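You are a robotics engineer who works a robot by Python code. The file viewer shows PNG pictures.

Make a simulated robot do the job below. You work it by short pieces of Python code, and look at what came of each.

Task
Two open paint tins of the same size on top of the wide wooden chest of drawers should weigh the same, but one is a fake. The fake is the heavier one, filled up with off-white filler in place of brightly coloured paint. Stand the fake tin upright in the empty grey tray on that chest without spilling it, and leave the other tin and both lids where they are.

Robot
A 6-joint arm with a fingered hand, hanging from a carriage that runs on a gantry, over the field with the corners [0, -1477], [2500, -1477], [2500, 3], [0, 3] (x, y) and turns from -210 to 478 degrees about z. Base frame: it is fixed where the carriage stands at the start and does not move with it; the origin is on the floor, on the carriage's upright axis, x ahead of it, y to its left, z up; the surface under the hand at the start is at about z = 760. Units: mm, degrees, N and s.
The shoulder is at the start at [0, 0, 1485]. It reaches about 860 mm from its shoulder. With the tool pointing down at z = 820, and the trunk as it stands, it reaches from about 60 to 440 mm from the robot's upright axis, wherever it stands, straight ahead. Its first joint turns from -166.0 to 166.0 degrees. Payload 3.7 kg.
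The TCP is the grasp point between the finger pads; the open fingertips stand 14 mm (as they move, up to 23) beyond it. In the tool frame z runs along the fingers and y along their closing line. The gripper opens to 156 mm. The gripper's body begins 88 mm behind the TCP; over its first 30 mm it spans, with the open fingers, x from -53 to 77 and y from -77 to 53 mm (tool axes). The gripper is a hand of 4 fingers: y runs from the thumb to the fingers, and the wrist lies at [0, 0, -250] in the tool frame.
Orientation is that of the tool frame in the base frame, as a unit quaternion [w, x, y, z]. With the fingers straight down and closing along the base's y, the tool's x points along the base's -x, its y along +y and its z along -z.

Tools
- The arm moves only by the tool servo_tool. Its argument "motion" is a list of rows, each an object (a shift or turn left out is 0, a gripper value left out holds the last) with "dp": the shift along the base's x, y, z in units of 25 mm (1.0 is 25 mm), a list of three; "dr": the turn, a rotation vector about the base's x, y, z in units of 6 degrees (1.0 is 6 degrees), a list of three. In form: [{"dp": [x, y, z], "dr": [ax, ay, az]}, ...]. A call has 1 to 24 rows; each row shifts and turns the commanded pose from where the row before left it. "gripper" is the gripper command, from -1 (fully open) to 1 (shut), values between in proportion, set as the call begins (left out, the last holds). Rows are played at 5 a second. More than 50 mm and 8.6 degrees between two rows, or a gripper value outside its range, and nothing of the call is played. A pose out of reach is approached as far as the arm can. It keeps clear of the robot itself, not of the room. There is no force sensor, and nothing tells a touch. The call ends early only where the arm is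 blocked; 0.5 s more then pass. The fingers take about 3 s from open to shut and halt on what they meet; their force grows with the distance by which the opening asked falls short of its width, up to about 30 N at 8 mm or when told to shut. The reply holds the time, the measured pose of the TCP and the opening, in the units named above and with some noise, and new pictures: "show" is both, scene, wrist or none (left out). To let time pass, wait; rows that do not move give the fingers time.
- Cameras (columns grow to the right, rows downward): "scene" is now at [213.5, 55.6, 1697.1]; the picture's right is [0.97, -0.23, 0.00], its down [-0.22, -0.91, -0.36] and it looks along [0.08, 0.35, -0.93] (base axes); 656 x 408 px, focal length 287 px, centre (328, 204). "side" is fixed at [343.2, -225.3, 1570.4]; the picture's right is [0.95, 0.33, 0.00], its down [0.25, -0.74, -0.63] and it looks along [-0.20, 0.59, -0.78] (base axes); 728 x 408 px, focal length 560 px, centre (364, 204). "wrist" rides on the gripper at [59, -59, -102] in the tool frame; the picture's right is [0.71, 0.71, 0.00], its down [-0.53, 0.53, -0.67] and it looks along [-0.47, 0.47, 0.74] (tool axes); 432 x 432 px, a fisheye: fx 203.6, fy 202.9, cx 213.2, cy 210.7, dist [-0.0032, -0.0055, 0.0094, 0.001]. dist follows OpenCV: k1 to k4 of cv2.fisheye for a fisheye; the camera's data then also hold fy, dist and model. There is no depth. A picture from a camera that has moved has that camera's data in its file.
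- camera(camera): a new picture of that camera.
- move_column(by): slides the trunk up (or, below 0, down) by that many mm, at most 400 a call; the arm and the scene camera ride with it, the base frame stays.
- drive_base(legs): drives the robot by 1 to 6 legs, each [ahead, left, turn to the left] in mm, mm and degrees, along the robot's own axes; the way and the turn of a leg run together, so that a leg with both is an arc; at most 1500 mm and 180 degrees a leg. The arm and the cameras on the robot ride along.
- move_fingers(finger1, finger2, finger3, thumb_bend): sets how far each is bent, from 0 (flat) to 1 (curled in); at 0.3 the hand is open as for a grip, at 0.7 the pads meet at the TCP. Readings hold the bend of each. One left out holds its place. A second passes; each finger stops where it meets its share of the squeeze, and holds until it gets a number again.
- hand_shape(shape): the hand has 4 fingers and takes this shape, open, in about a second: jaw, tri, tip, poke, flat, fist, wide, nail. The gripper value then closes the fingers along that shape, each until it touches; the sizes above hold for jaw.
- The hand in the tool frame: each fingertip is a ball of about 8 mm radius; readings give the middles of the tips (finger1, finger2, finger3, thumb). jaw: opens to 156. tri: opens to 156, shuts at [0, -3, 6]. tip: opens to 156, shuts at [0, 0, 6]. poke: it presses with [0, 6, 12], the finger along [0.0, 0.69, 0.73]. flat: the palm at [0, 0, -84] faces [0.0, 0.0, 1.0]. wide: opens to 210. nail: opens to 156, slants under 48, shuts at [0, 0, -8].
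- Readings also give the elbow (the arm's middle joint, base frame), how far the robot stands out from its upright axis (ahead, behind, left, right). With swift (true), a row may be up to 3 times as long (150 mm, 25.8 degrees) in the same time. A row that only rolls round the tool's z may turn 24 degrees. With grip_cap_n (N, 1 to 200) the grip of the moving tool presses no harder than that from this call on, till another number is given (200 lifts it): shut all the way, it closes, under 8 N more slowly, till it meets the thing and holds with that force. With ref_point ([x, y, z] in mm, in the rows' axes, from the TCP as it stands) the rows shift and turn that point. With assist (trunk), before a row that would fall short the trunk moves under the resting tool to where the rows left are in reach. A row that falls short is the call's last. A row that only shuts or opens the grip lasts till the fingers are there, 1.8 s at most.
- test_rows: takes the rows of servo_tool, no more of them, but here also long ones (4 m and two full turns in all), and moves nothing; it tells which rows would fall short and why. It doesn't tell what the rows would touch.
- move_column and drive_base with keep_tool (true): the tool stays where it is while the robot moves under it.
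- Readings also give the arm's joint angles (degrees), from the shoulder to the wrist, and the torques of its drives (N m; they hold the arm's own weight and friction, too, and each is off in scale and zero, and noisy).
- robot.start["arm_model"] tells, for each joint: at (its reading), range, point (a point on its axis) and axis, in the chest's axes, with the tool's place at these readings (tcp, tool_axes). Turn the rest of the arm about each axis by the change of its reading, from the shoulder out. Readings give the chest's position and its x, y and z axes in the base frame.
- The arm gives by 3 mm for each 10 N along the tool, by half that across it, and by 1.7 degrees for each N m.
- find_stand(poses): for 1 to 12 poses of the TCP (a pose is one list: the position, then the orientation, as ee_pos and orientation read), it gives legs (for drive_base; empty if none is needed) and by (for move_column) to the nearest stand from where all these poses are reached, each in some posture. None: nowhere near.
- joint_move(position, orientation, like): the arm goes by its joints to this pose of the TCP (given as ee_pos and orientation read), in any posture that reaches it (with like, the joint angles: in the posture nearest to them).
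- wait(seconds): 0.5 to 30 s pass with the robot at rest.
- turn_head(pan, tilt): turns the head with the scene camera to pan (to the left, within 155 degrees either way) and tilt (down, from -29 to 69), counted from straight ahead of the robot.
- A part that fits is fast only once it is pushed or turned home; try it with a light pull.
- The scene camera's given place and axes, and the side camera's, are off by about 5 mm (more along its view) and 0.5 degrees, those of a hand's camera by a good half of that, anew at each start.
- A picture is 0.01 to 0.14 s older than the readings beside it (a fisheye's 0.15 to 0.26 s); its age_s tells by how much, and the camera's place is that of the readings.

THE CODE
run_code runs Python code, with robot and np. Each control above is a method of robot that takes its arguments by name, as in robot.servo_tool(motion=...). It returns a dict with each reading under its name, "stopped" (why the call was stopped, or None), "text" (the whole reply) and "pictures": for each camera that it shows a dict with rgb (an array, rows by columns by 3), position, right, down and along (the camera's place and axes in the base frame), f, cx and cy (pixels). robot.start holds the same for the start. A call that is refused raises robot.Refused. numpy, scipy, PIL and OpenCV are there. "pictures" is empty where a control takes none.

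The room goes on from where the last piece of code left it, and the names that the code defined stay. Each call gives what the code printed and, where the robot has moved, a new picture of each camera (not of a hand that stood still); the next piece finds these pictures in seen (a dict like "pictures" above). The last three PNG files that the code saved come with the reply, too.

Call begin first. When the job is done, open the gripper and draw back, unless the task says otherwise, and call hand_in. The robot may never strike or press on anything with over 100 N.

Request:
begin()

```text
The code runs in /workdir/runs/start0.
time: 0.0
ee_pos: [116.8, 427.1, 1029.8]
orientation: [0.0, 0.001, 1.0, 0.0]
gripper_width: 155.9
shape: jaw
bend: [0.3, 0.3, 0.3, 0.3]
fingertips: [[86.0, -0.1, 6.0], [-0.3, 86.0, 6.0], [-86.6, -0.2, 6.4], [0.0, -85.5, 5.8]]
joint angles: [-74.7, 27.3, 0.0, 87.5, 0.0, -114.8, -15.3]
joint torques: [1.98, 13.21, -2.34, 5.39, 0.27, -0.04, 0.03]
elbow: [52.4, 179.6, 1199.1]
trunk travel left (down, up): [-552.0, 127.0]
robot x, y, heading: [-3.2, 0.5, 0.0]
stands out: [260.0, 94.0, 522.0, 94.0]
chest position: [-0.6, 0.9, 1485.7]
chest axes: [[1.0, 0.0, 0.0], [0.0, 1.0, 0.0], [0.0, 0.0, 1.0]]
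head pan, tilt: [76.5, 68.8]
at 0 s; pictures: scene, wrist, side
```

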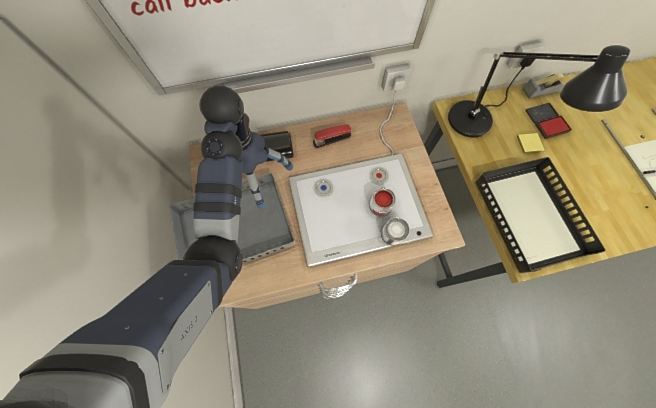

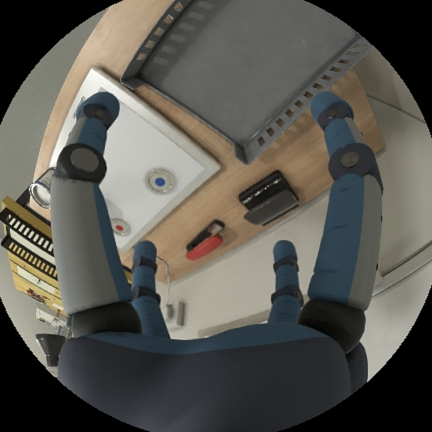

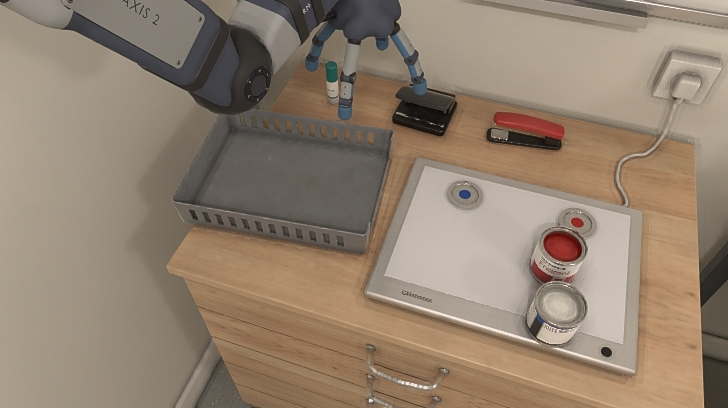

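```python
from PIL import Image
import cv2
s=robot.start
print(s.keys())
for k,p in s['pictures'].items():
    print(k,{a:b for a,b in p.items() if a!='rgb'})
print(s['arm_model'])
def zoom(p,box,k,name):
    im=Image.fromarray(np.asarray(p['rgb']).astype('uint8')).crop(box)
    im=im.resize((im.width*k,im.height*k),Image.BICUBIC); im.save(name)
zoom(s['pictures']['side'],(490,190,650,370),6,'a.png')
zoom(s['pictures']['scene'],(280,140,450,290),6,'b.png')
zoom(s['pictures']['side'],(150,40,450,290),4,'c.png')
```

```text
dict_keys(['stopped', 'text', 'time', 'ee_pos', 'orientation', 'gripper_width', 'shape', 'bend', 'fingertips', 'joint angles', 'joint torques', 'elbow', 'trunk travel left (down, up)', 'robot x, y, heading', 'stands out', 'chest position', 'chest axes', 'head pan, tilt', 'pictures', 'arm_model'])
scene {'position': array([ 213.5,   55.6, 1697.1]), 'right': array([ 0.9724, -0.2335,  0.    ]), 'down': array([-0.2176, -0.9063, -0.3624]), 'along': array([ 0.0846,  0.3523, -0.932 ]), 'f': 287.4, 'cx': 328.0, 'cy': 204.0, 'age_s': 0.036}
wrist {'position': array([  58.7,  366.2, 1131.1]), 'right': array([-7.072e-01,  7.070e-01, -1.000e-04]), 'down': array([0.5256, 0.5258, 0.6687]), 'along': array([ 0.4729,  0.4729, -0.7434]), 'f': 203.6, 'cx': 213.2, 'cy': 210.7, 'fy': 202.9, 'dist': array([-0.0032, -0.0055,  0.0094,  0.001 ]), 'model': 'fisheye', 'age_s': 0.225}
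side {'position': array([ 343.2, -225.3, 1570.4]), 'right': array([0.9456, 0.3255, 0.    ]), 'down': array([ 0.2538, -0.7374, -0.6259]), 'along': array([-0.2037,  0.5918, -0.7799]), 'f': 560.5, 'cx': 364.0, 'cy': 204.0, 'age_s': 0.036}
{'at': [-74.68, 27.29, 0.0, 87.52, -0.01, -114.81, -15.32], 'range': [[-164.0, 164.0], [-66.0, 124.0], [0.0, 0.0], [2.0, 147.0], [-84.0, 84.0], [-115.0, 115.0], [-172.0, 172.0]], 'point': [[0.0, 0.0, 98.4], [0.0, 0.0, 0.0], [12.3, 45.0, -90.5], [49.4, 180.2, -285.5], [99.4, 362.9, -236.6], [117.0, 426.9, -205.9], [117.0, 426.9, -275.9]], 'axis': [[0.0, 0.0, -1.0], [0.9644, -0.2643, 0.0], [0.0, 0.0, 0.0], [0.9644, -0.2643, 0.0], [0.1109, 0.4048, -0.9076], [0.9645, -0.2641, 0.0001], [0.0001, 0.0001, -1.0]], 'slides': [False, False, False, False, False, False, False], 'tcp': [117.0, 426.9, -456.2], 'tool_axes': [[-1.0, -0.0001, -0.0001], [-0.0001, 1.0, 0.0001], [0.0001, 0.0001, -1.0]]}
at 0 s; pictures: a.png, b.png, c.png
```

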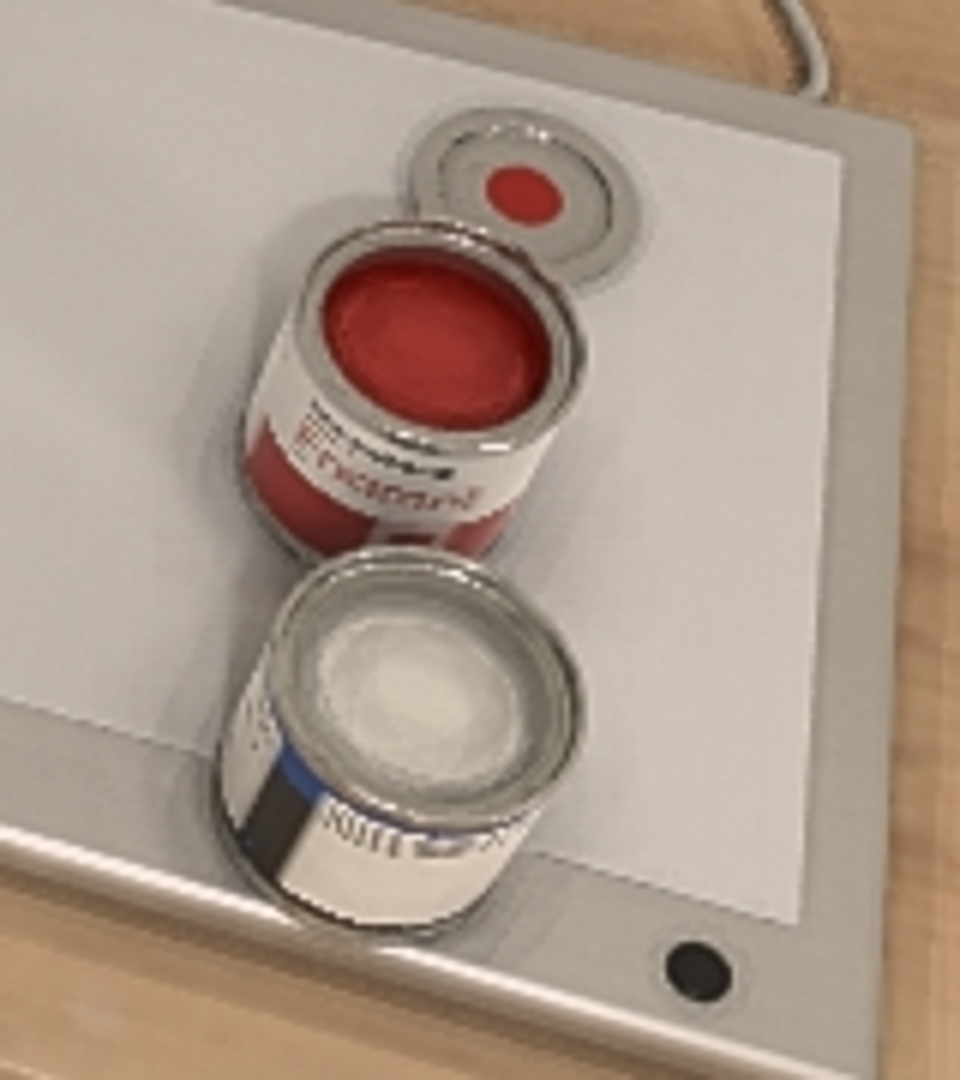

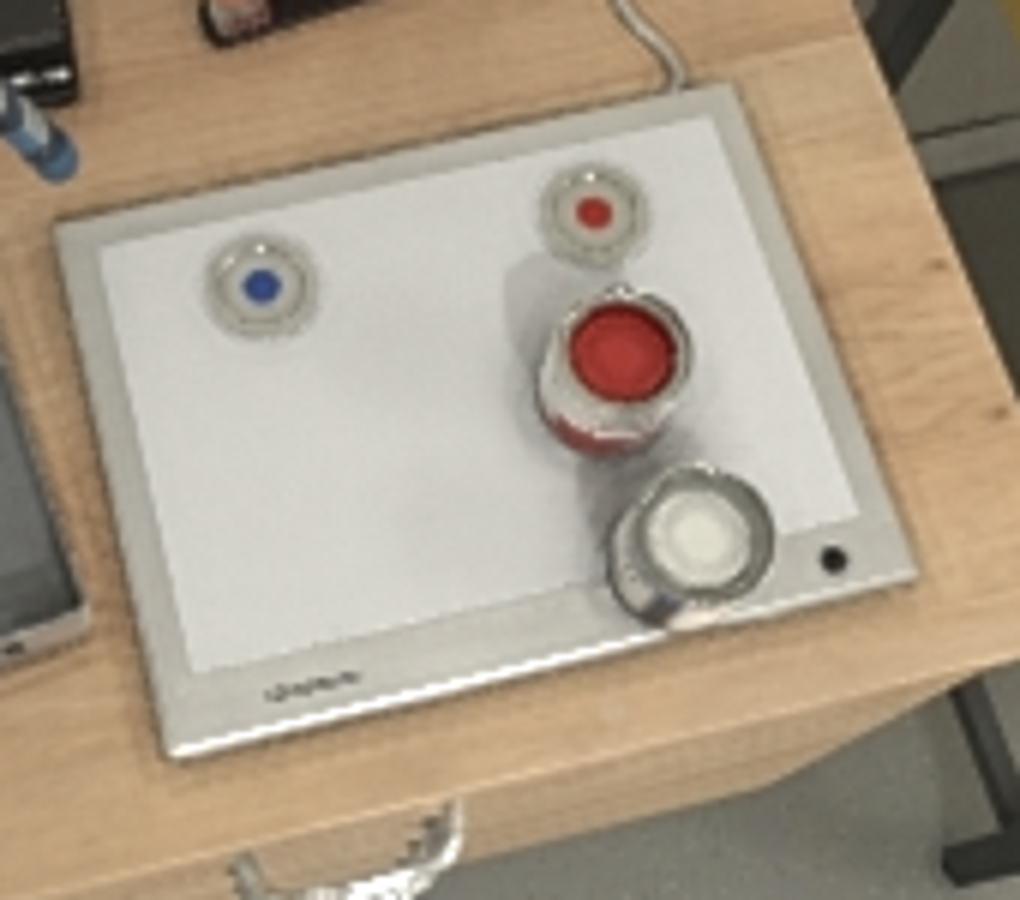

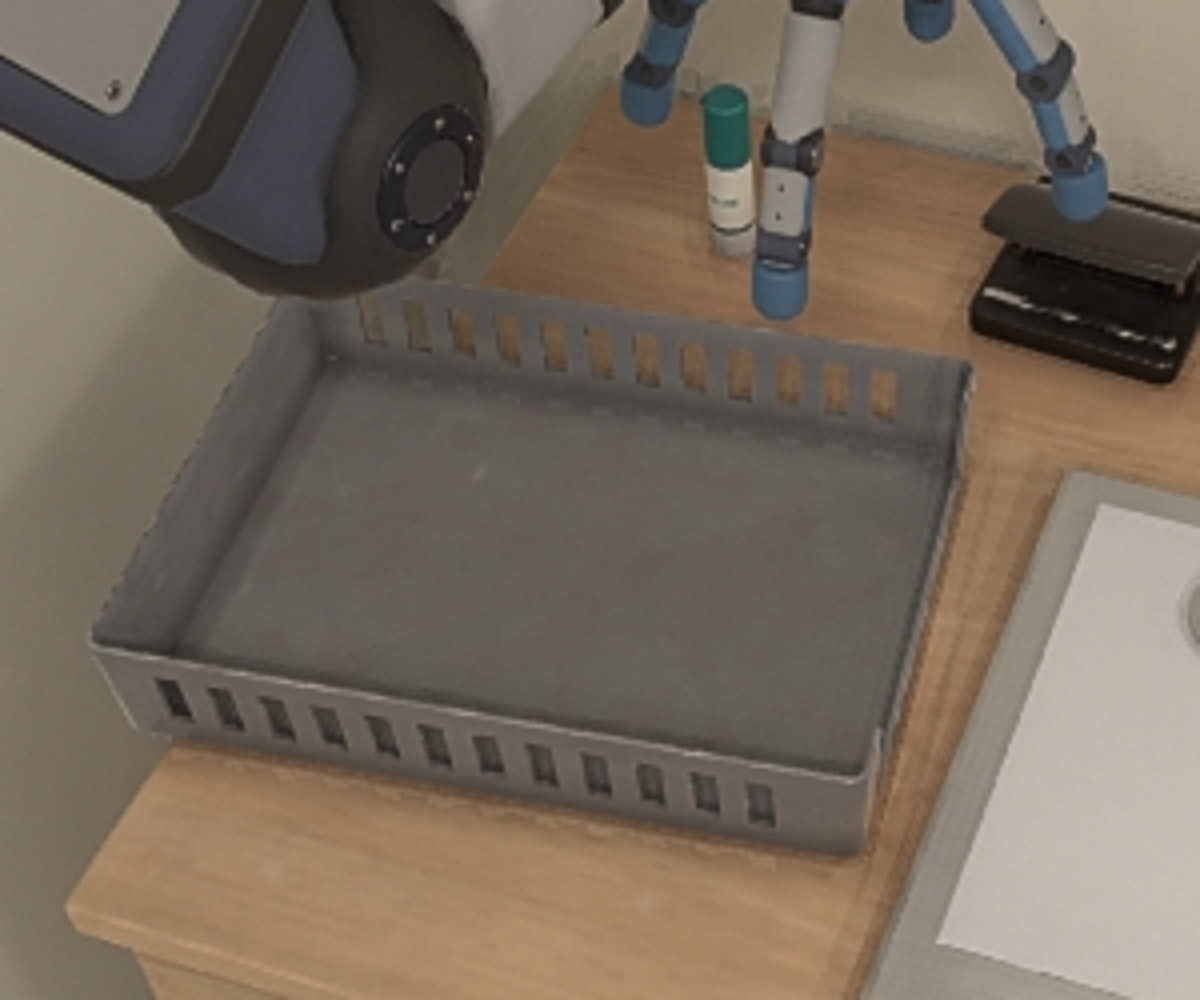

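```python
def ray(p,u,v):
    if p.get('model')=='fisheye':
        K=np.array([[p['f'],0,p['cx']],[0,p['fy'],p['cy']],[0,0,1.]])
        xd=(u-p['cx'])/p['f']; yd=(v-p['cy'])/p['fy']; td=np.hypot(xd,yd); t=td; k=p['dist']
        for _ in range(20): t=td/(1+k[0]*t**2+k[1]*t**4+k[2]*t**6+k[3]*t**8)
        d=np.array([np.sin(t)*xd/max(td,1e-9),np.sin(t)*yd/max(td,1e-9),np.cos(t)])
    else: d=np.array([(u-p['cx'])/p['f'],(v-p['cy'])/p['f'],1.])
    d=d[0]*np.array(p['right'])+d[1]*np.array(p['down'])+d[2]*np.array(p['along'])
    return np.array(p['position'],float),d/np.linalg.norm(d)
def proj(p,X):
    X=np.atleast_2d(X)-np.array(p['position'])
    x=X@p['right'];y=X@p['down'];z=X@p['along']
    if p.get('model')=='fisheye':
        r=np.hypot(x,y);t=np.arctan2(r,z);k=p['dist']
        td=t*(1+k[0]*t**2+k[1]*t**4+k[2]*t**6+k[3]*t**8)
        return np.c_[p['cx']+p['f']*td*x/r,p['cy']+p['fy']*td*y/r]
    return np.c_[p['cx']+p['f']*x/z,p['cy']+p['f']*y/z]
def tri(*rs):
    A=np.zeros((3,3));b=np.zeros(3)
    for o,d in rs:
        M=np.eye(3)-np.outer(d,d);A+=M;b+=M@o
    X=np.linalg.solve(A,b)
    return X.round(1),[round(float(np.linalg.norm(np.cross(X-o,d))),1) for o,d in rs]
def onz(p,u,v,z):
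    o,d=ray(p,u,v);return (o+d*(z-o[2])/d[2]).round(1)
S0=s['pictures']['side'];C0=s['pictures']['scene'];W0=s['pictures']['wrist']
A=lambda x,y:ray(S0,490+x/6,190+y/6)
B=lambda x,y:ray(C0,280+x/6,140+y/6)
print('white top',tri(A(425,690),B(703,533)))
print('red top',tri(A(441,335),B(626,352)))
print('red lid',tri(A(524,196),B(594,212)))
print('blue lid',tri(ray(S0,465,194.8),B(261,286)), tri(ray(S0,465,194.8),B(261,286),ray(W0,160,181.5)))
print('button',tri(A(698,971),B(833,559)))
print('paper',tri(A(798,922),B(860,515)),tri(A(842,157),B(711,116)))
print('paper',tri(ray(S0,150+1100/4,40+504/4),B(101,247)),tri(ray(S0,150+938/4,40+942/4),B(194,672)))
for z in (820,830,840):
    print(z,[onz(S0,490+x/6,190+y/6,z) for x,y in [(268,670),(585,715),(410,547),(440,832)]])
print('tray top', [onz(S0,150+x/4,40+y/4,815) for x,y in [(92,640),(866,780),(972,365),(295,270)]])
print('tray floor', [onz(S0,150+x/4,40+y/4,760) for x,y in [(135,728),(862,852),(945,465),(330,358)]])
```

```text
white top (array([487.3, 253.8, 823.1]), [1.7, 1.7])
red top (array([477.8, 360.1, 827.6]), [1.9, 1.9])
red lid (array([509.5, 479.4, 752.7]), [1.9, 1.9])
blue lid (array([300.9, 480.4, 749.2]), [2.5, 2.5]) (array([300.3, 455.9, 783.3]), [5.2, 9.1, 5.2])
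button (array([575.4, 237.6, 755.6]), [2.4, 2.4])
paper (array([597.8, 257.6, 759.3]), [2.4, 2.4]) (array([600.2, 526.3, 752.8]), [1.7, 1.7])
paper (array([210.8, 527.7, 749.8]), [1.2, 1.2]) (array([210.8, 260.3, 749.7]), [2.0, 2.0])
820 [array([451.6, 249.5, 820. ]), array([528. , 262.4, 820. ]), array([481. , 297.3, 820. ]), array([497.5, 218.5, 820. ])]
830 [array([450.2, 243.1, 830. ]), array([525.5, 255.9, 830. ]), array([479.2, 290.3, 830. ]), array([495.5, 212.6, 830. ])]
840 [array([448.7, 236.8, 840. ]), array([523.1, 249.4, 840. ]), array([477.4, 283.4, 840. ]), array([493.4, 206.6, 840. ])]
tray top [array([-170.9,  248.3,  815. ]), array([171.2, 287.1, 815. ]), array([140.2, 536.3, 815. ]), array([-200.8,  491. ,  815. ])]
tray floor [array([-162.9,  244.2,  760. ]), array([169.4, 287.6, 760. ]), array([133.8, 519.3, 760. ]), array([-191. ,  488.3,  760. ])]
at 0 s; pictures: none, as the robot has not moved
```

```python
def brief(r):
    for k in ['stopped','time','ee_pos','orientation','gripper_width','bend','joint angles','joint torques','elbow','robot x, y, heading','chest position','trunk travel left (down, up)']:
        if k in r: print(k,r[k])
r=robot.drive_base(legs=[[230,0,0]])
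brief(r)
C1=r['pictures']['scene']
print({a:b for a,b in C1.items() if a!='rgb'})
```

```text
stopped None
time 1.9
ee_pos [346.3, 426.9, 1029.5]
orientation [0.0, 0.002, 1.0, 0.0]
gripper_width 155.9
bend [0.3, 0.3, 0.3, 0.3]
joint angles [-74.7, 27.3, 0.0, 87.5, 0.0, -114.8, -15.4]
joint torques [2.11, 12.83, -2.34, 5.55, 0.17, -0.01, 0.08]
elbow [280.2, 180.1, 1199.2]
robot x, y, heading [230.3, 2.9, -0.2]
chest position [228.5, 0.4, 1485.2]
trunk travel left (down, up) [-552.0, 127.0]
{'position': array([ 441.7,   55.2, 1697.1]), 'right': array([ 0.972 , -0.2352,  0.    ]), 'down': array([-0.2192, -0.9059, -0.3624]), 'along': array([ 0.0852,  0.3522, -0.932 ]), 'f': 287.4, 'cx': 328.0, 'cy': 204.0, 'age_s': 0.022}
at 2 s; pictures: scene, wrist, side
```

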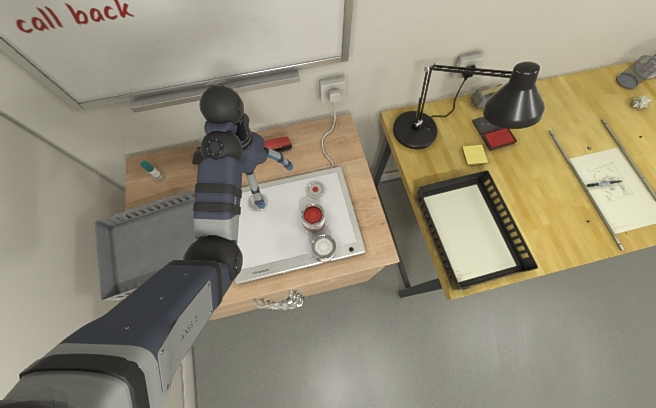

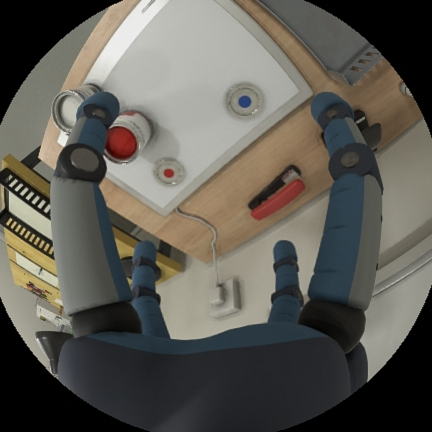

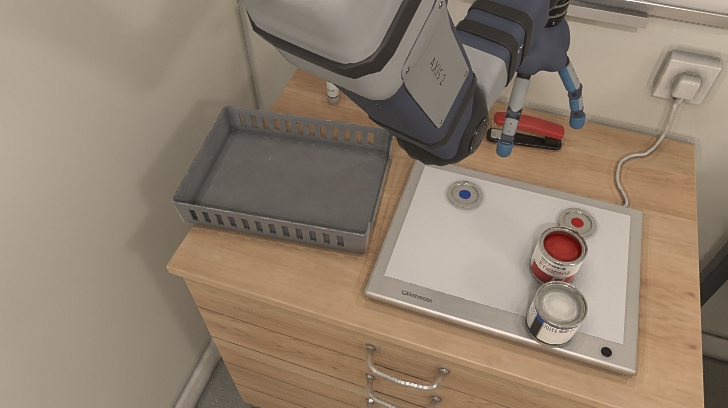

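```python
from scipy.spatial.transform import Rotation as Rot
W1=seen['wrist']
last=r
def q2R(q): return Rot.from_quat([q[1],q[2],q[3],q[0]])
R0=q2R([0,0,1,0])
def Ryaw(a): return Rot.from_euler('z',a,degrees=True)*R0
def plan(p,R,step=20,astep=5,ease=True,frm=None):
    frm=frm or last
    p0=np.array(frm['ee_pos']);Ra=q2R(frm['orientation'])
    dp=np.array(p,float)-p0; dr=(R*Ra.inv()).as_rotvec(degrees=True)
    k=1.5 if ease else 1
    n=int(max(1,np.ceil(k*np.linalg.norm(dp)/step),np.ceil(k*np.linalg.norm(dr)/astep)))
    t=np.linspace(0,1,n+1); 
    if ease: t=3*t**2-2*t**3
    return [{'dp':(dp*f/25).tolist(),'dr':(dr*f/6).tolist()} for f in np.diff(t)]
def play(rows,**kw):
    global last
    for i in range(0,len(rows),24):
        last=robot.servo_tool(motion=rows[i:i+24],**kw)
        if last['stopped']: print('STOP',last['text']);break
    return last
rows=plan([487,254,960],Ryaw(50),step=25)
print(len(rows));print(robot.test_rows(motion=rows)['text'])
rows=plan([487,254,960],Ryaw(-40),step=25)
print(len(rows));print(robot.test_rows(motion=rows)['text'])
print(tri(ray(W0,160,181.5),ray(W1,245.3,102)))
print(tri(ray(W0,119,228.5),ray(W1,169.5,173.5)))
```

```text
16
every row is in reach
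fingertips at the last pose, as now bent (base frame): [[431.0, 188.0, 953.0], [421.0, 309.0, 953.0], [542.0, 320.0, 953.0], [553.0, 199.0, 953.0]]
15
every row is in reach
fingertips at the last pose, as now bent (base frame): [[420.0, 309.0, 953.0], [541.0, 320.0, 953.0], [552.0, 199.0, 953.0], [431.0, 188.0, 953.0]]
(array([297.5, 450.7, 787.7]), [1.1, 1.1])
(array([491.4, 450.2, 795.8]), [0.7, 0.7])
at 2 s; pictures: scene, wrist, side
```

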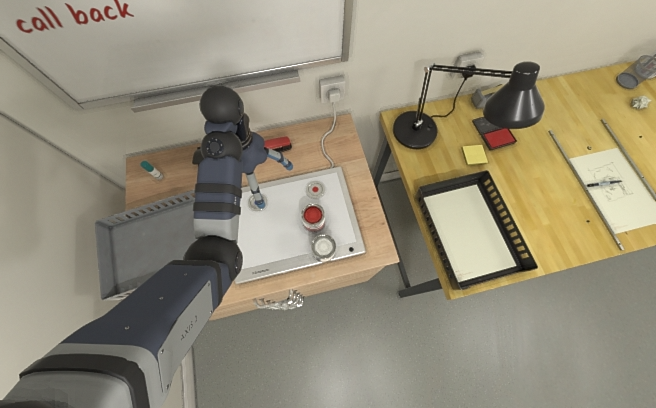

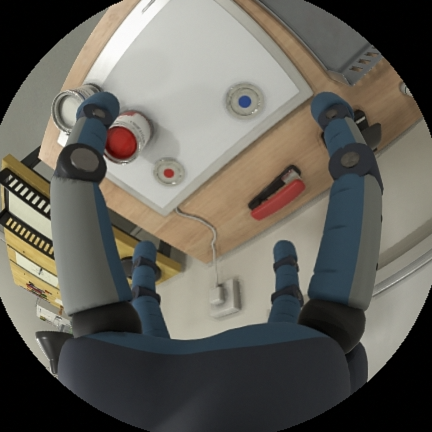

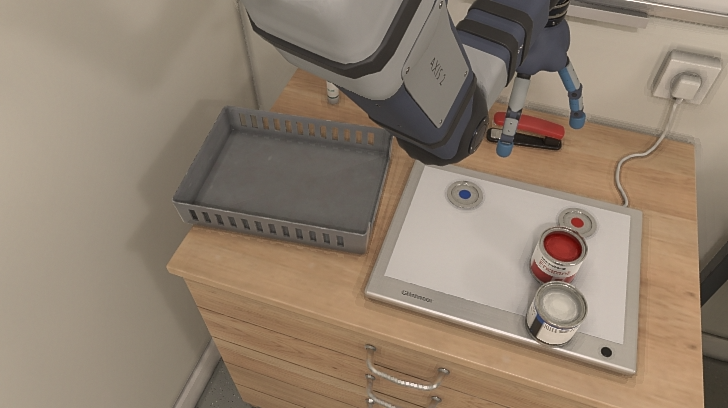

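```python
play(plan([483,245,985],Ryaw(-40),step=25))
robot.wait(seconds=0.5)
brief(last)
W2=robot.camera(camera='wrist')['pictures']['wrist']
zoom(W2,(100,0,340,240),4,'a.png')
```

```text
stopped None
time 3.4
ee_pos [362.6, 406.1, 1021.6]
orientation [0.001, 0.04, 0.999, 0.0]
gripper_width 155.9
bend [0.3, 0.3, 0.3, 0.3]
joint angles [-71.9, 24.5, 0.0, 90.7, 0.0, -115.3, -13.7]
joint torques [1.72, 12.1, -2.3, 5.49, 0.19, -0.04, 0.09]
elbow [282.8, 163.7, 1189.0]
robot x, y, heading [224.9, 0.0, -0.4]
chest position [229.0, 0.4, 1485.2]
trunk travel left (down, up) [-552.0, 127.0]
at 4 s; pictures: scene, wrist, side, a.png
```

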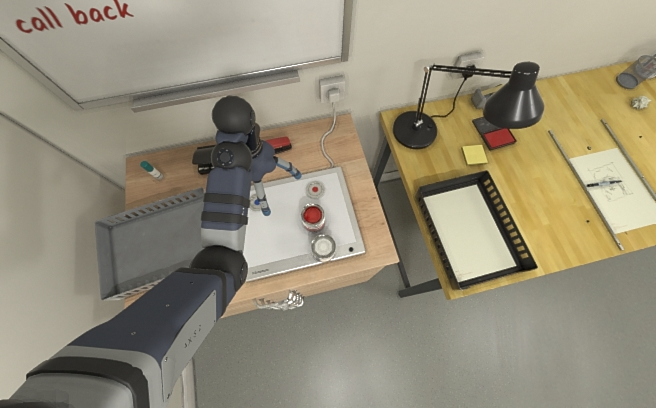

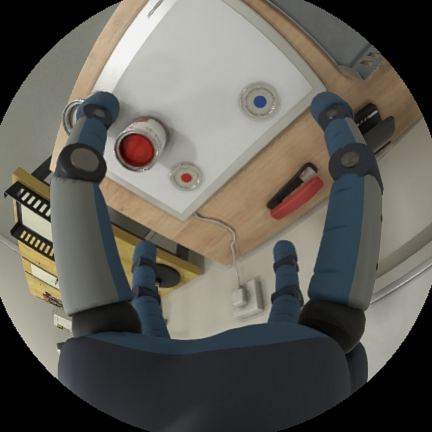

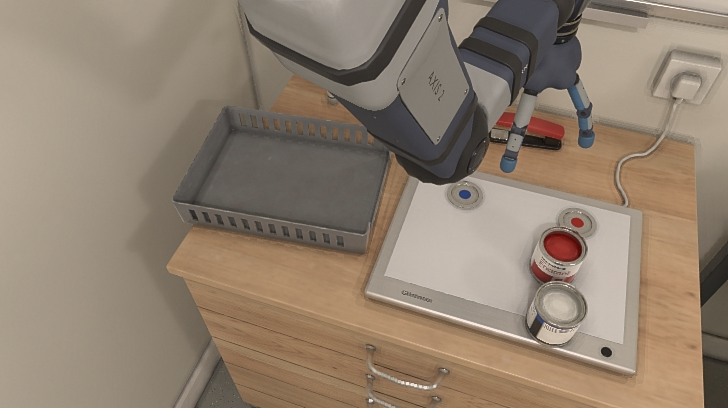

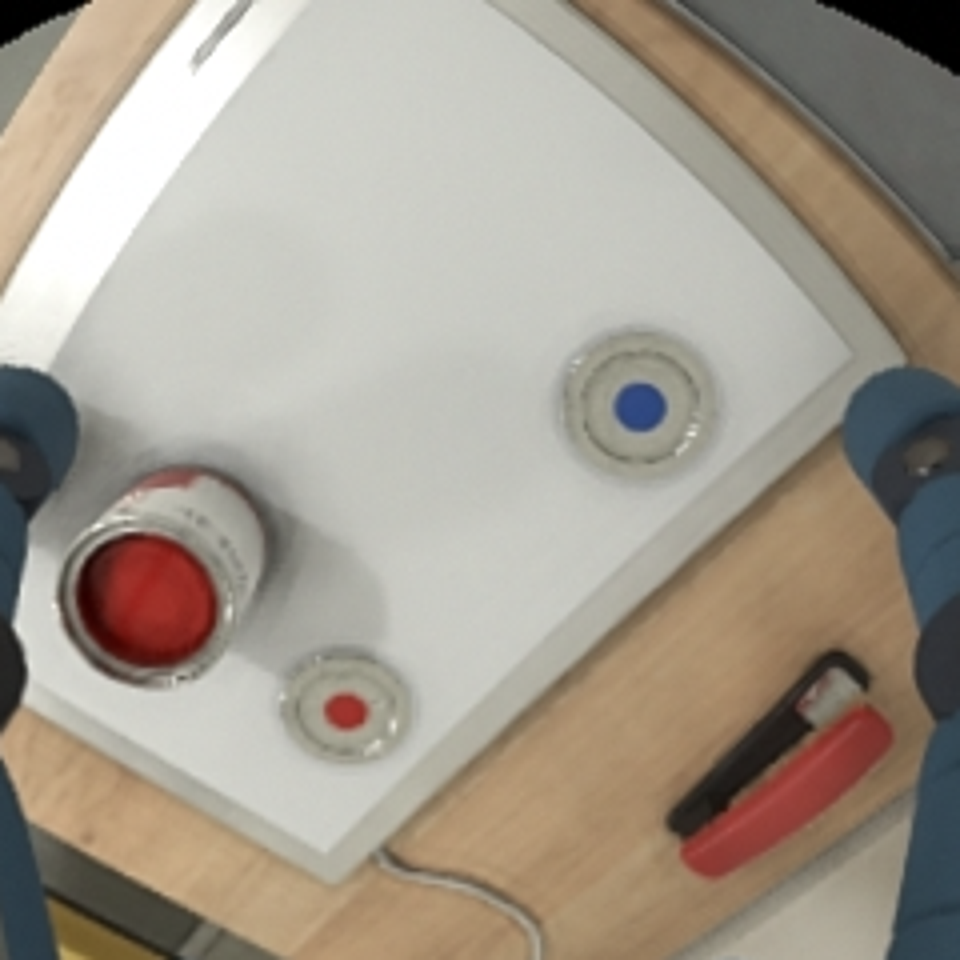

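```python
print(last['text'])
last=robot.move_column(by=70,keep_tool=True)
brief(last)
for z in (985,900,815):
    rows=plan([483,245,z],Ryaw(-40),step=25)
    print(z,robot.test_rows(motion=rows)['text'])
```

```text
time: 3.4
ee_pos: [362.6, 406.1, 1021.6]
orientation: [0.001, 0.04, 0.999, 0.0]
gripper_width: 155.9
shape: jaw
bend: [0.3, 0.3, 0.3, 0.3]
fingertips: [[86.0, -0.1, 6.0], [-0.3, 86.0, 6.0], [-86.6, -0.2, 6.4], [0.0, -85.5, 5.8]]
joint angles: [-71.9, 24.5, 0.0, 90.7, 0.0, -115.3, -13.7]
joint torques: [1.72, 12.1, -2.3, 5.49, 0.19, -0.04, 0.09]
elbow: [282.8, 163.7, 1189.0]
out of reach, approached as far as the arm can: row 4 (row 4: joint 5 at its end (1 is at the shoulder); short by 19.0 mm and 3.0 degrees)
joints allow a turn about the tool's z of: [180.0, -160.0]
trunk travel left (down, up): [-552.0, 127.0]
robot x, y, heading: [224.9, 0.0, -0.4]
stands out: [260.0, 94.0, 502.0, 94.0]
chest position: [229.0, 0.4, 1485.2]
chest axes: [[1.0, -0.0018, -0.0001], [0.0018, 1.0, 0.0], [0.0001, 0.0, 1.0]]
head pan, tilt: [76.5, 68.8]
stopped None
time 5.6
ee_pos [362.7, 406.1, 1021.2]
orientation [0.001, 0.04, 0.999, 0.0]
gripper_width 155.9
bend [0.3, 0.3, 0.3, 0.3]
joint angles [-71.9, 22.2, 0.0, 79.5, 0.1, -101.7, -13.7]
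joint torques [2.11, 11.68, -2.35, 5.76, 0.31, -0.12, 0.04]
elbow [277.8, 154.4, 1252.6]
robot x, y, heading [224.9, 0.0, -0.4]
chest position [229.3, 0.3, 1553.8]
trunk travel left (down, up) [-622.0, 57.0]
985 every row is in reach
fingertips at the last pose, as now bent (base frame): [[417.0, 301.0, 980.0], [538.0, 311.0, 980.0], [549.0, 190.0, 980.0], [427.0, 180.0, 980.0]]
900 every row is in reach
fingertips at the last pose, as now bent (base frame): [[418.0, 301.0, 895.0], [539.0, 311.0, 895.0], [549.0, 190.0, 895.0], [428.0, 180.0, 895.0]]
815 every row is in reach
fingertips at the last pose, as now bent (base frame): [[418.0, 301.0, 810.0], [539.0, 311.0, 811.0], [549.0, 190.0, 810.0], [428.0, 180.0, 810.0]]
at 6 s; pictures: scene, wrist, side
```

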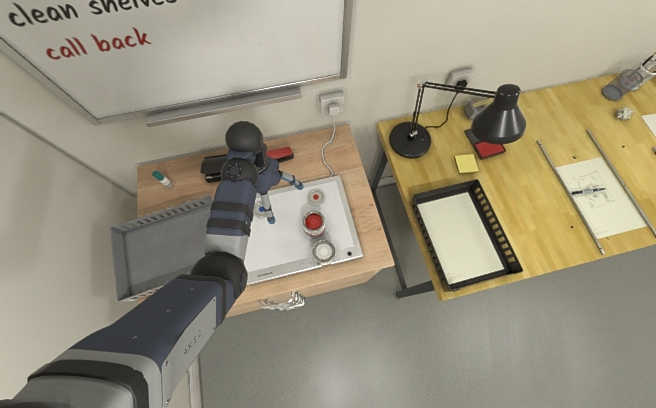

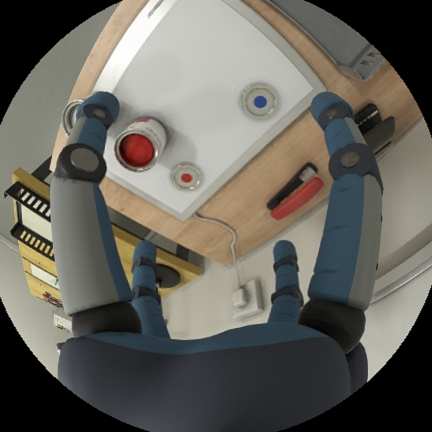

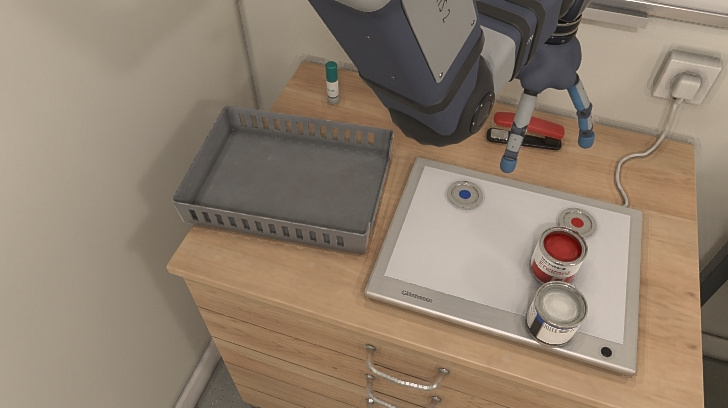

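```python
def play(rows,**kw):
    global last
    for i in range(0,len(rows),24):
        last=robot.servo_tool(motion=rows[i:i+24],**kw)
        if last['stopped'] or 'out of reach' in last['text']: print('STOP',last['text']);return False
    return True
play(plan([483,245,975],Ryaw(-40),step=25))
last=robot.wait(seconds=0.5)
brief(last)
W3=robot.camera(camera='wrist')['pictures']['wrist']
zoom(W3,(100,0,340,240),4,'a.png')
```

```text
stopped None
time 9.0
ee_pos [483.4, 245.4, 977.4]
orientation [-0.001, 0.342, 0.94, 0.002]
gripper_width 155.9
bend [0.3, 0.3, 0.3, 0.3]
joint angles [-44.2, 8.5, 0.0, 89.9, 1.5, -98.4, -7.3]
joint torques [1.86, 8.7, -2.28, 5.52, 0.19, -0.05, 0.05]
elbow [289.7, 56.2, 1224.1]
robot x, y, heading [224.9, 0.0, -0.4]
chest position [229.3, 0.3, 1553.8]
trunk travel left (down, up) [-622.0, 57.0]
at 9 s; pictures: scene, wrist, side, a.png
```

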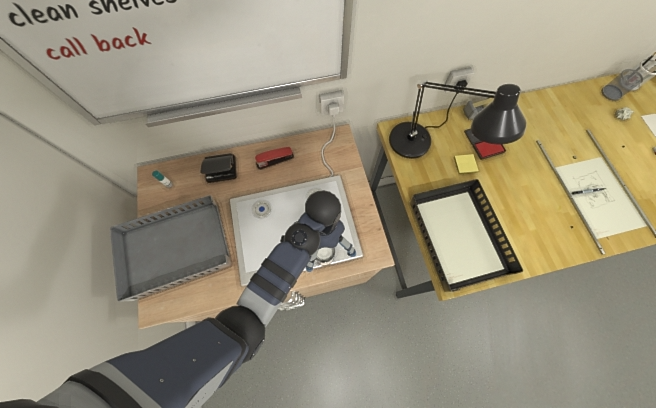

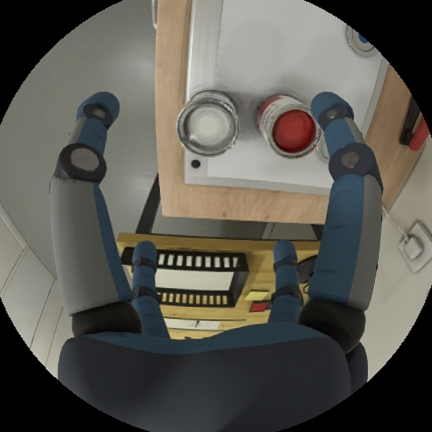

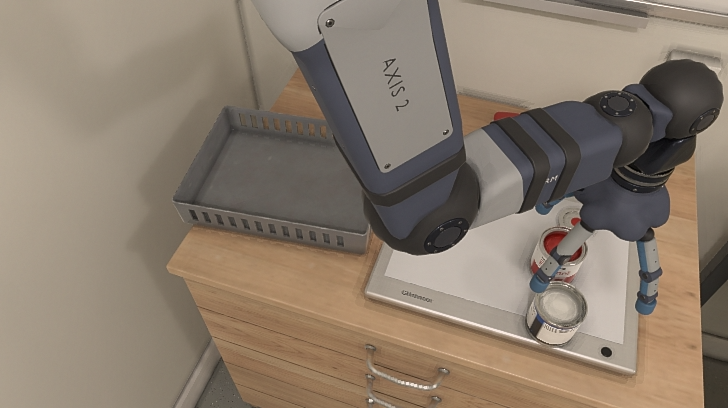

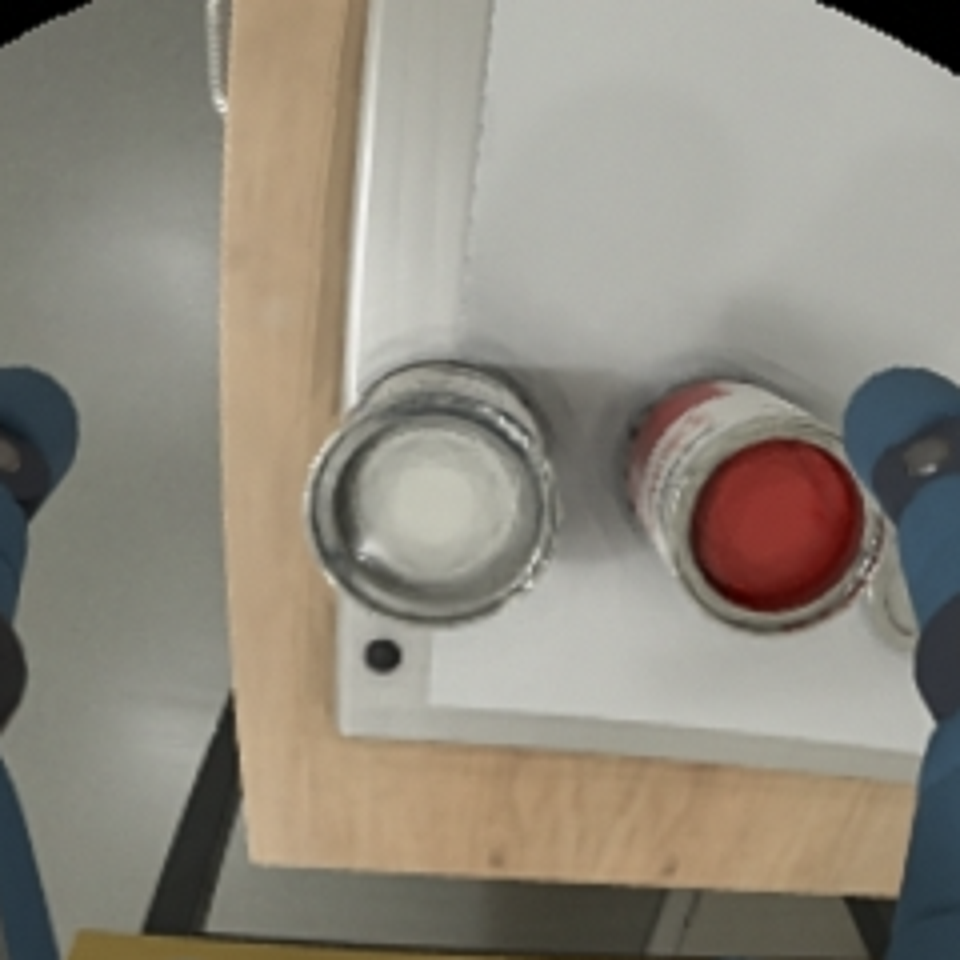

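```python
from scipy.optimize import least_squares
Z=lambda p,x,y:ray(p,100+x/4-0.5,y/4-0.5)
print('red top',tri(Z(W2,147,601),Z(W3,777,524)))
print('blue lid',tri(Z(W2,640,407),ray(W3,366,37),ray(W0,160,181.5)))
print('red lid',tri(Z(W2,346,711),ray(W0,119,228.5)))
print('button',tri(Z(W3,382,656),A(698,971),B(833,559)))
print('paper corner',tri(Z(W3,429,704),A(798,922),B(860,515)))
def circ(p,pts,z):
    P=np.array([onz(p,100+x/4-.5,y/4-.5,z)[:2] for x,y in pts])
    f=least_squares(lambda c:np.hypot(*(P-c[:2]).T)-c[2],[*P.mean(0),38])
    return f.x.round(1),np.abs(f.fun).max().round(1)
wr=[(305,505),(558,515),(435,626),(340,590),(525,590),(335,432),(435,397)]
wb=[(445,361),(385,378),(510,382),(545,430)]
for z in (825,835,845,855):
    print(z,circ(W3,wr,z),circ(W3,[(775,634),(668,520),(700,598),(850,600),(884,540)],z),circ(W2,[(59,600),(236,600),(150,515),(152,687)],z))
for z in (765,775,785): print(z,circ(W3,wb,z))
zoom(W3,(165,80,255,170),10,'a.png')
```

```text
red top (array([465.8, 342.3, 855.2]), [1.0, 1.0])
blue lid (array([298.6, 451.4, 790.7]), [1.8, 4.0, 3.5])
red lid (array([497.3, 450.6, 791. ]), [0.1, 0.1])
button (array([567.8, 227.6, 776.8]), [4.1, 4.0, 6.0])
paper corner (array([591.1, 248.9, 776.1]), [4.0, 3.7, 5.2])
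825 (array([486.7, 239.5,  40.9]), np.float64(0.8)) (array([474.5, 358.3,  40.7]), np.float64(1.5)) (array([487.6, 341.9,  40.6]), np.float64(0.3))
835 (array([483.3, 239.4,  39.3]), np.float64(0.8)) (array([471.6, 353.6,  39.2]), np.float64(1.5)) (array([481.3, 342.2,  39.2]), np.float64(0.3))
845 (array([480. , 239.4,  37.7]), np.float64(0.7)) (array([468.7, 348.9,  37.6]), np.float64(1.4)) (array([475.1, 342.6,  37.8]), np.float64(0.3))
855 (array([476.6, 239.4,  36.1]), np.float64(0.7)) (array([465.8, 344.2,  36. ]), np.float64(1.4)) (array([468.9, 342.9,  36.5]), np.float64(0.3))
765 (array([483.3, 243.2,  40.8]), np.float64(0.0))
775 (array([480.7, 243. ,  39.5]), np.float64(0.1))
785 (array([478. , 242.9,  38.1]), np.float64(0.1))
at 9 s; pictures: a.png
```

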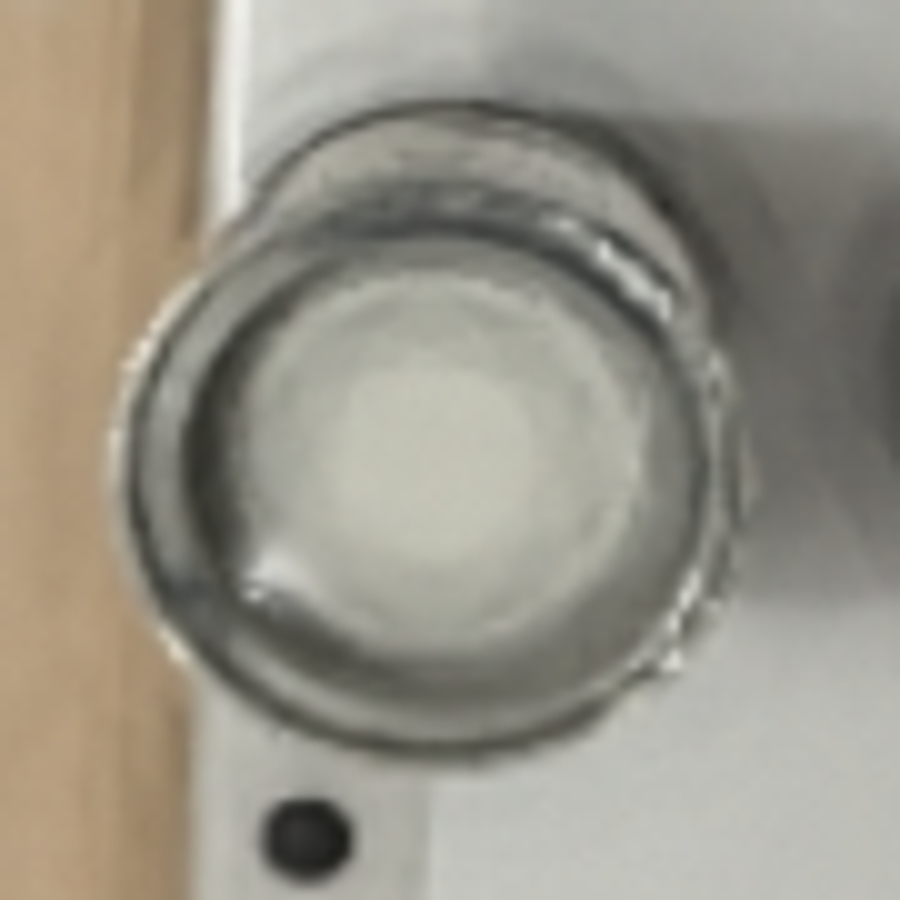

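```python
play(plan([478,240,895],Ryaw(-40),step=20))
last=robot.wait(seconds=0.5)
brief(last)
W4=robot.camera(camera='wrist')['pictures']['wrist']
def overlay(p,circles,box,k,name):
    im=Image.fromarray(np.asarray(p['rgb']).astype('uint8')).crop(box)
    im=np.array(im.resize((im.width*k,im.height*k),Image.BICUBIC))
    a=np.linspace(0,2*np.pi,48,endpoint=False)
    for (x,y,z,rr) in circles:
        P=proj(p,np.c_[x+rr*np.cos(a),y+rr*np.sin(a),np.full(48,z)])
        for u,v in P: cv2.circle(im,(int((u+.5-box[0])*k),int((v+.5-box[1])*k)),2,(0,255,0),-1)
    Image.fromarray(im).save(name)
overlay(W4,[(478,240,850,37),(478,240,782,37),(467,345,850,37)],(130,50,310,230),5,'a.png')
```

```text
stopped None
time 11.4
ee_pos [477.5, 239.5, 893.9]
orientation [-0.001, 0.342, 0.94, -0.001]
gripper_width 155.9
bend [0.3, 0.3, 0.3, 0.3]
joint angles [-44.1, 9.5, 0.0, 70.4, -0.1, -80.0, -5.9]
joint torques [2.02, 8.18, -2.31, 5.39, 0.27, -0.03, 0.04]
elbow [294.4, 64.9, 1223.0]
robot x, y, heading [224.9, 0.0, -0.4]
chest position [229.3, 0.3, 1553.8]
trunk travel left (down, up) [-622.0, 57.0]
at 11 s; pictures: scene, wrist, side, a.png
```

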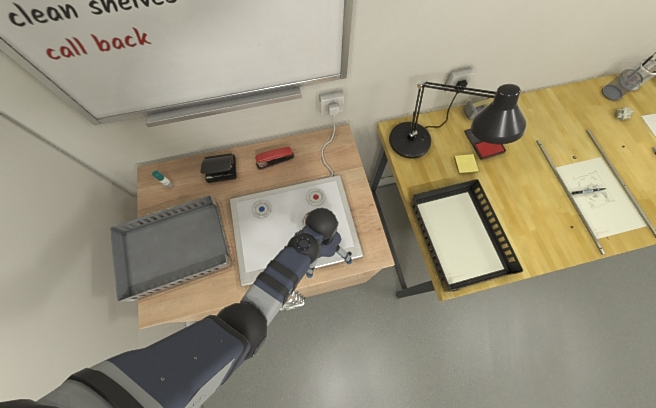

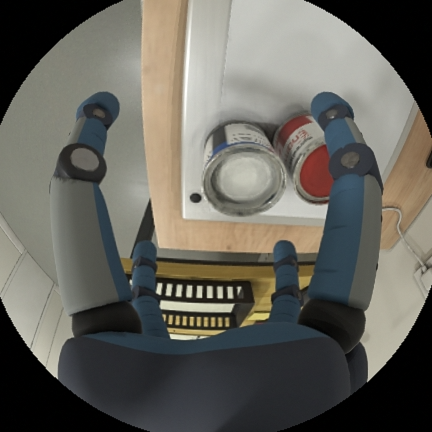

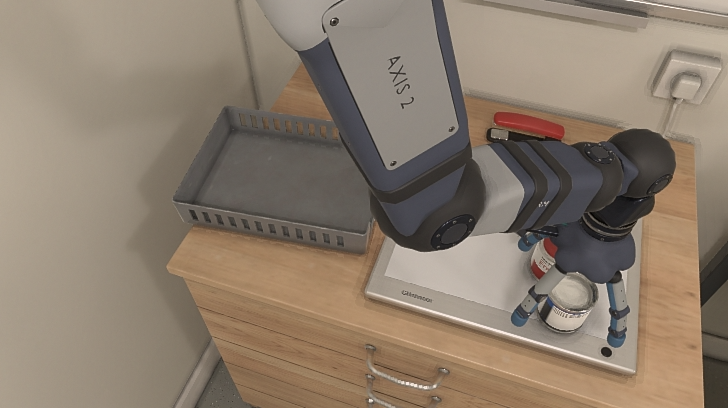

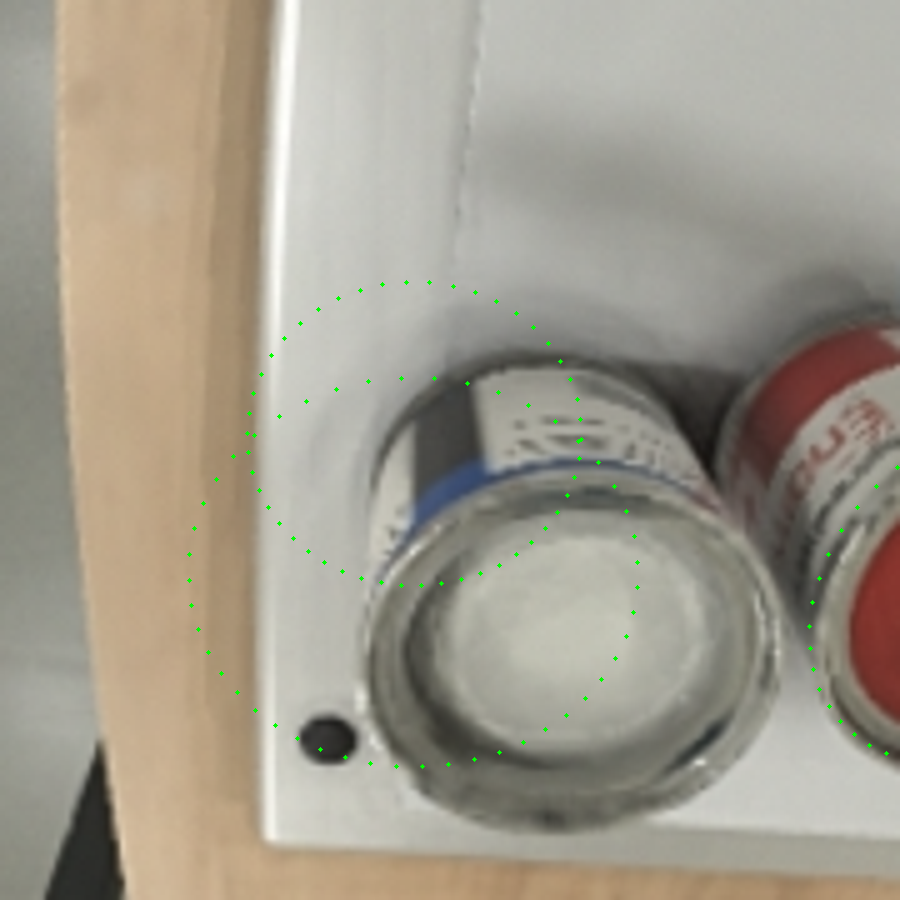

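```python
Sa=seen['side'];Wa=seen['wrist']
last=robot.wait(seconds=2)
W5=robot.camera(camera='wrist')['pictures']['wrist']
S5=robot.camera(camera='side')['pictures']['side']
def cat(ps,box,k,name):
    ims=[np.array(Image.fromarray(np.asarray(p['rgb']).astype('uint8')).crop(box).resize(((box[2]-box[0])*k,(box[3]-box[1])*k),Image.BICUBIC)) for p in ps]
    Image.fromarray(np.hstack(ims)).save(name)
cat([S0,Sa,S5],(500,200,640,370),4,'a.png')
cat([W4,W5],(180,90,340,240),5,'b.png')
brief(last)
```

```text
stopped None
time 16.7
ee_pos [477.5, 239.5, 894.0]
orientation [-0.001, 0.342, 0.94, -0.001]
gripper_width 155.9
bend [0.3, 0.3, 0.3, 0.3]
joint angles [-44.1, 9.5, 0.0, 70.4, -0.1, -80.0, -5.9]
joint torques [2.05, 8.44, -2.25, 5.3, 0.25, -0.03, 0.07]
elbow [294.4, 64.9, 1223.0]
robot x, y, heading [224.9, 0.0, -0.4]
chest position [229.3, 0.3, 1553.8]
trunk travel left (down, up) [-622.0, 57.0]
at 17 s; pictures: scene, wrist, side, a.png, b.png
```

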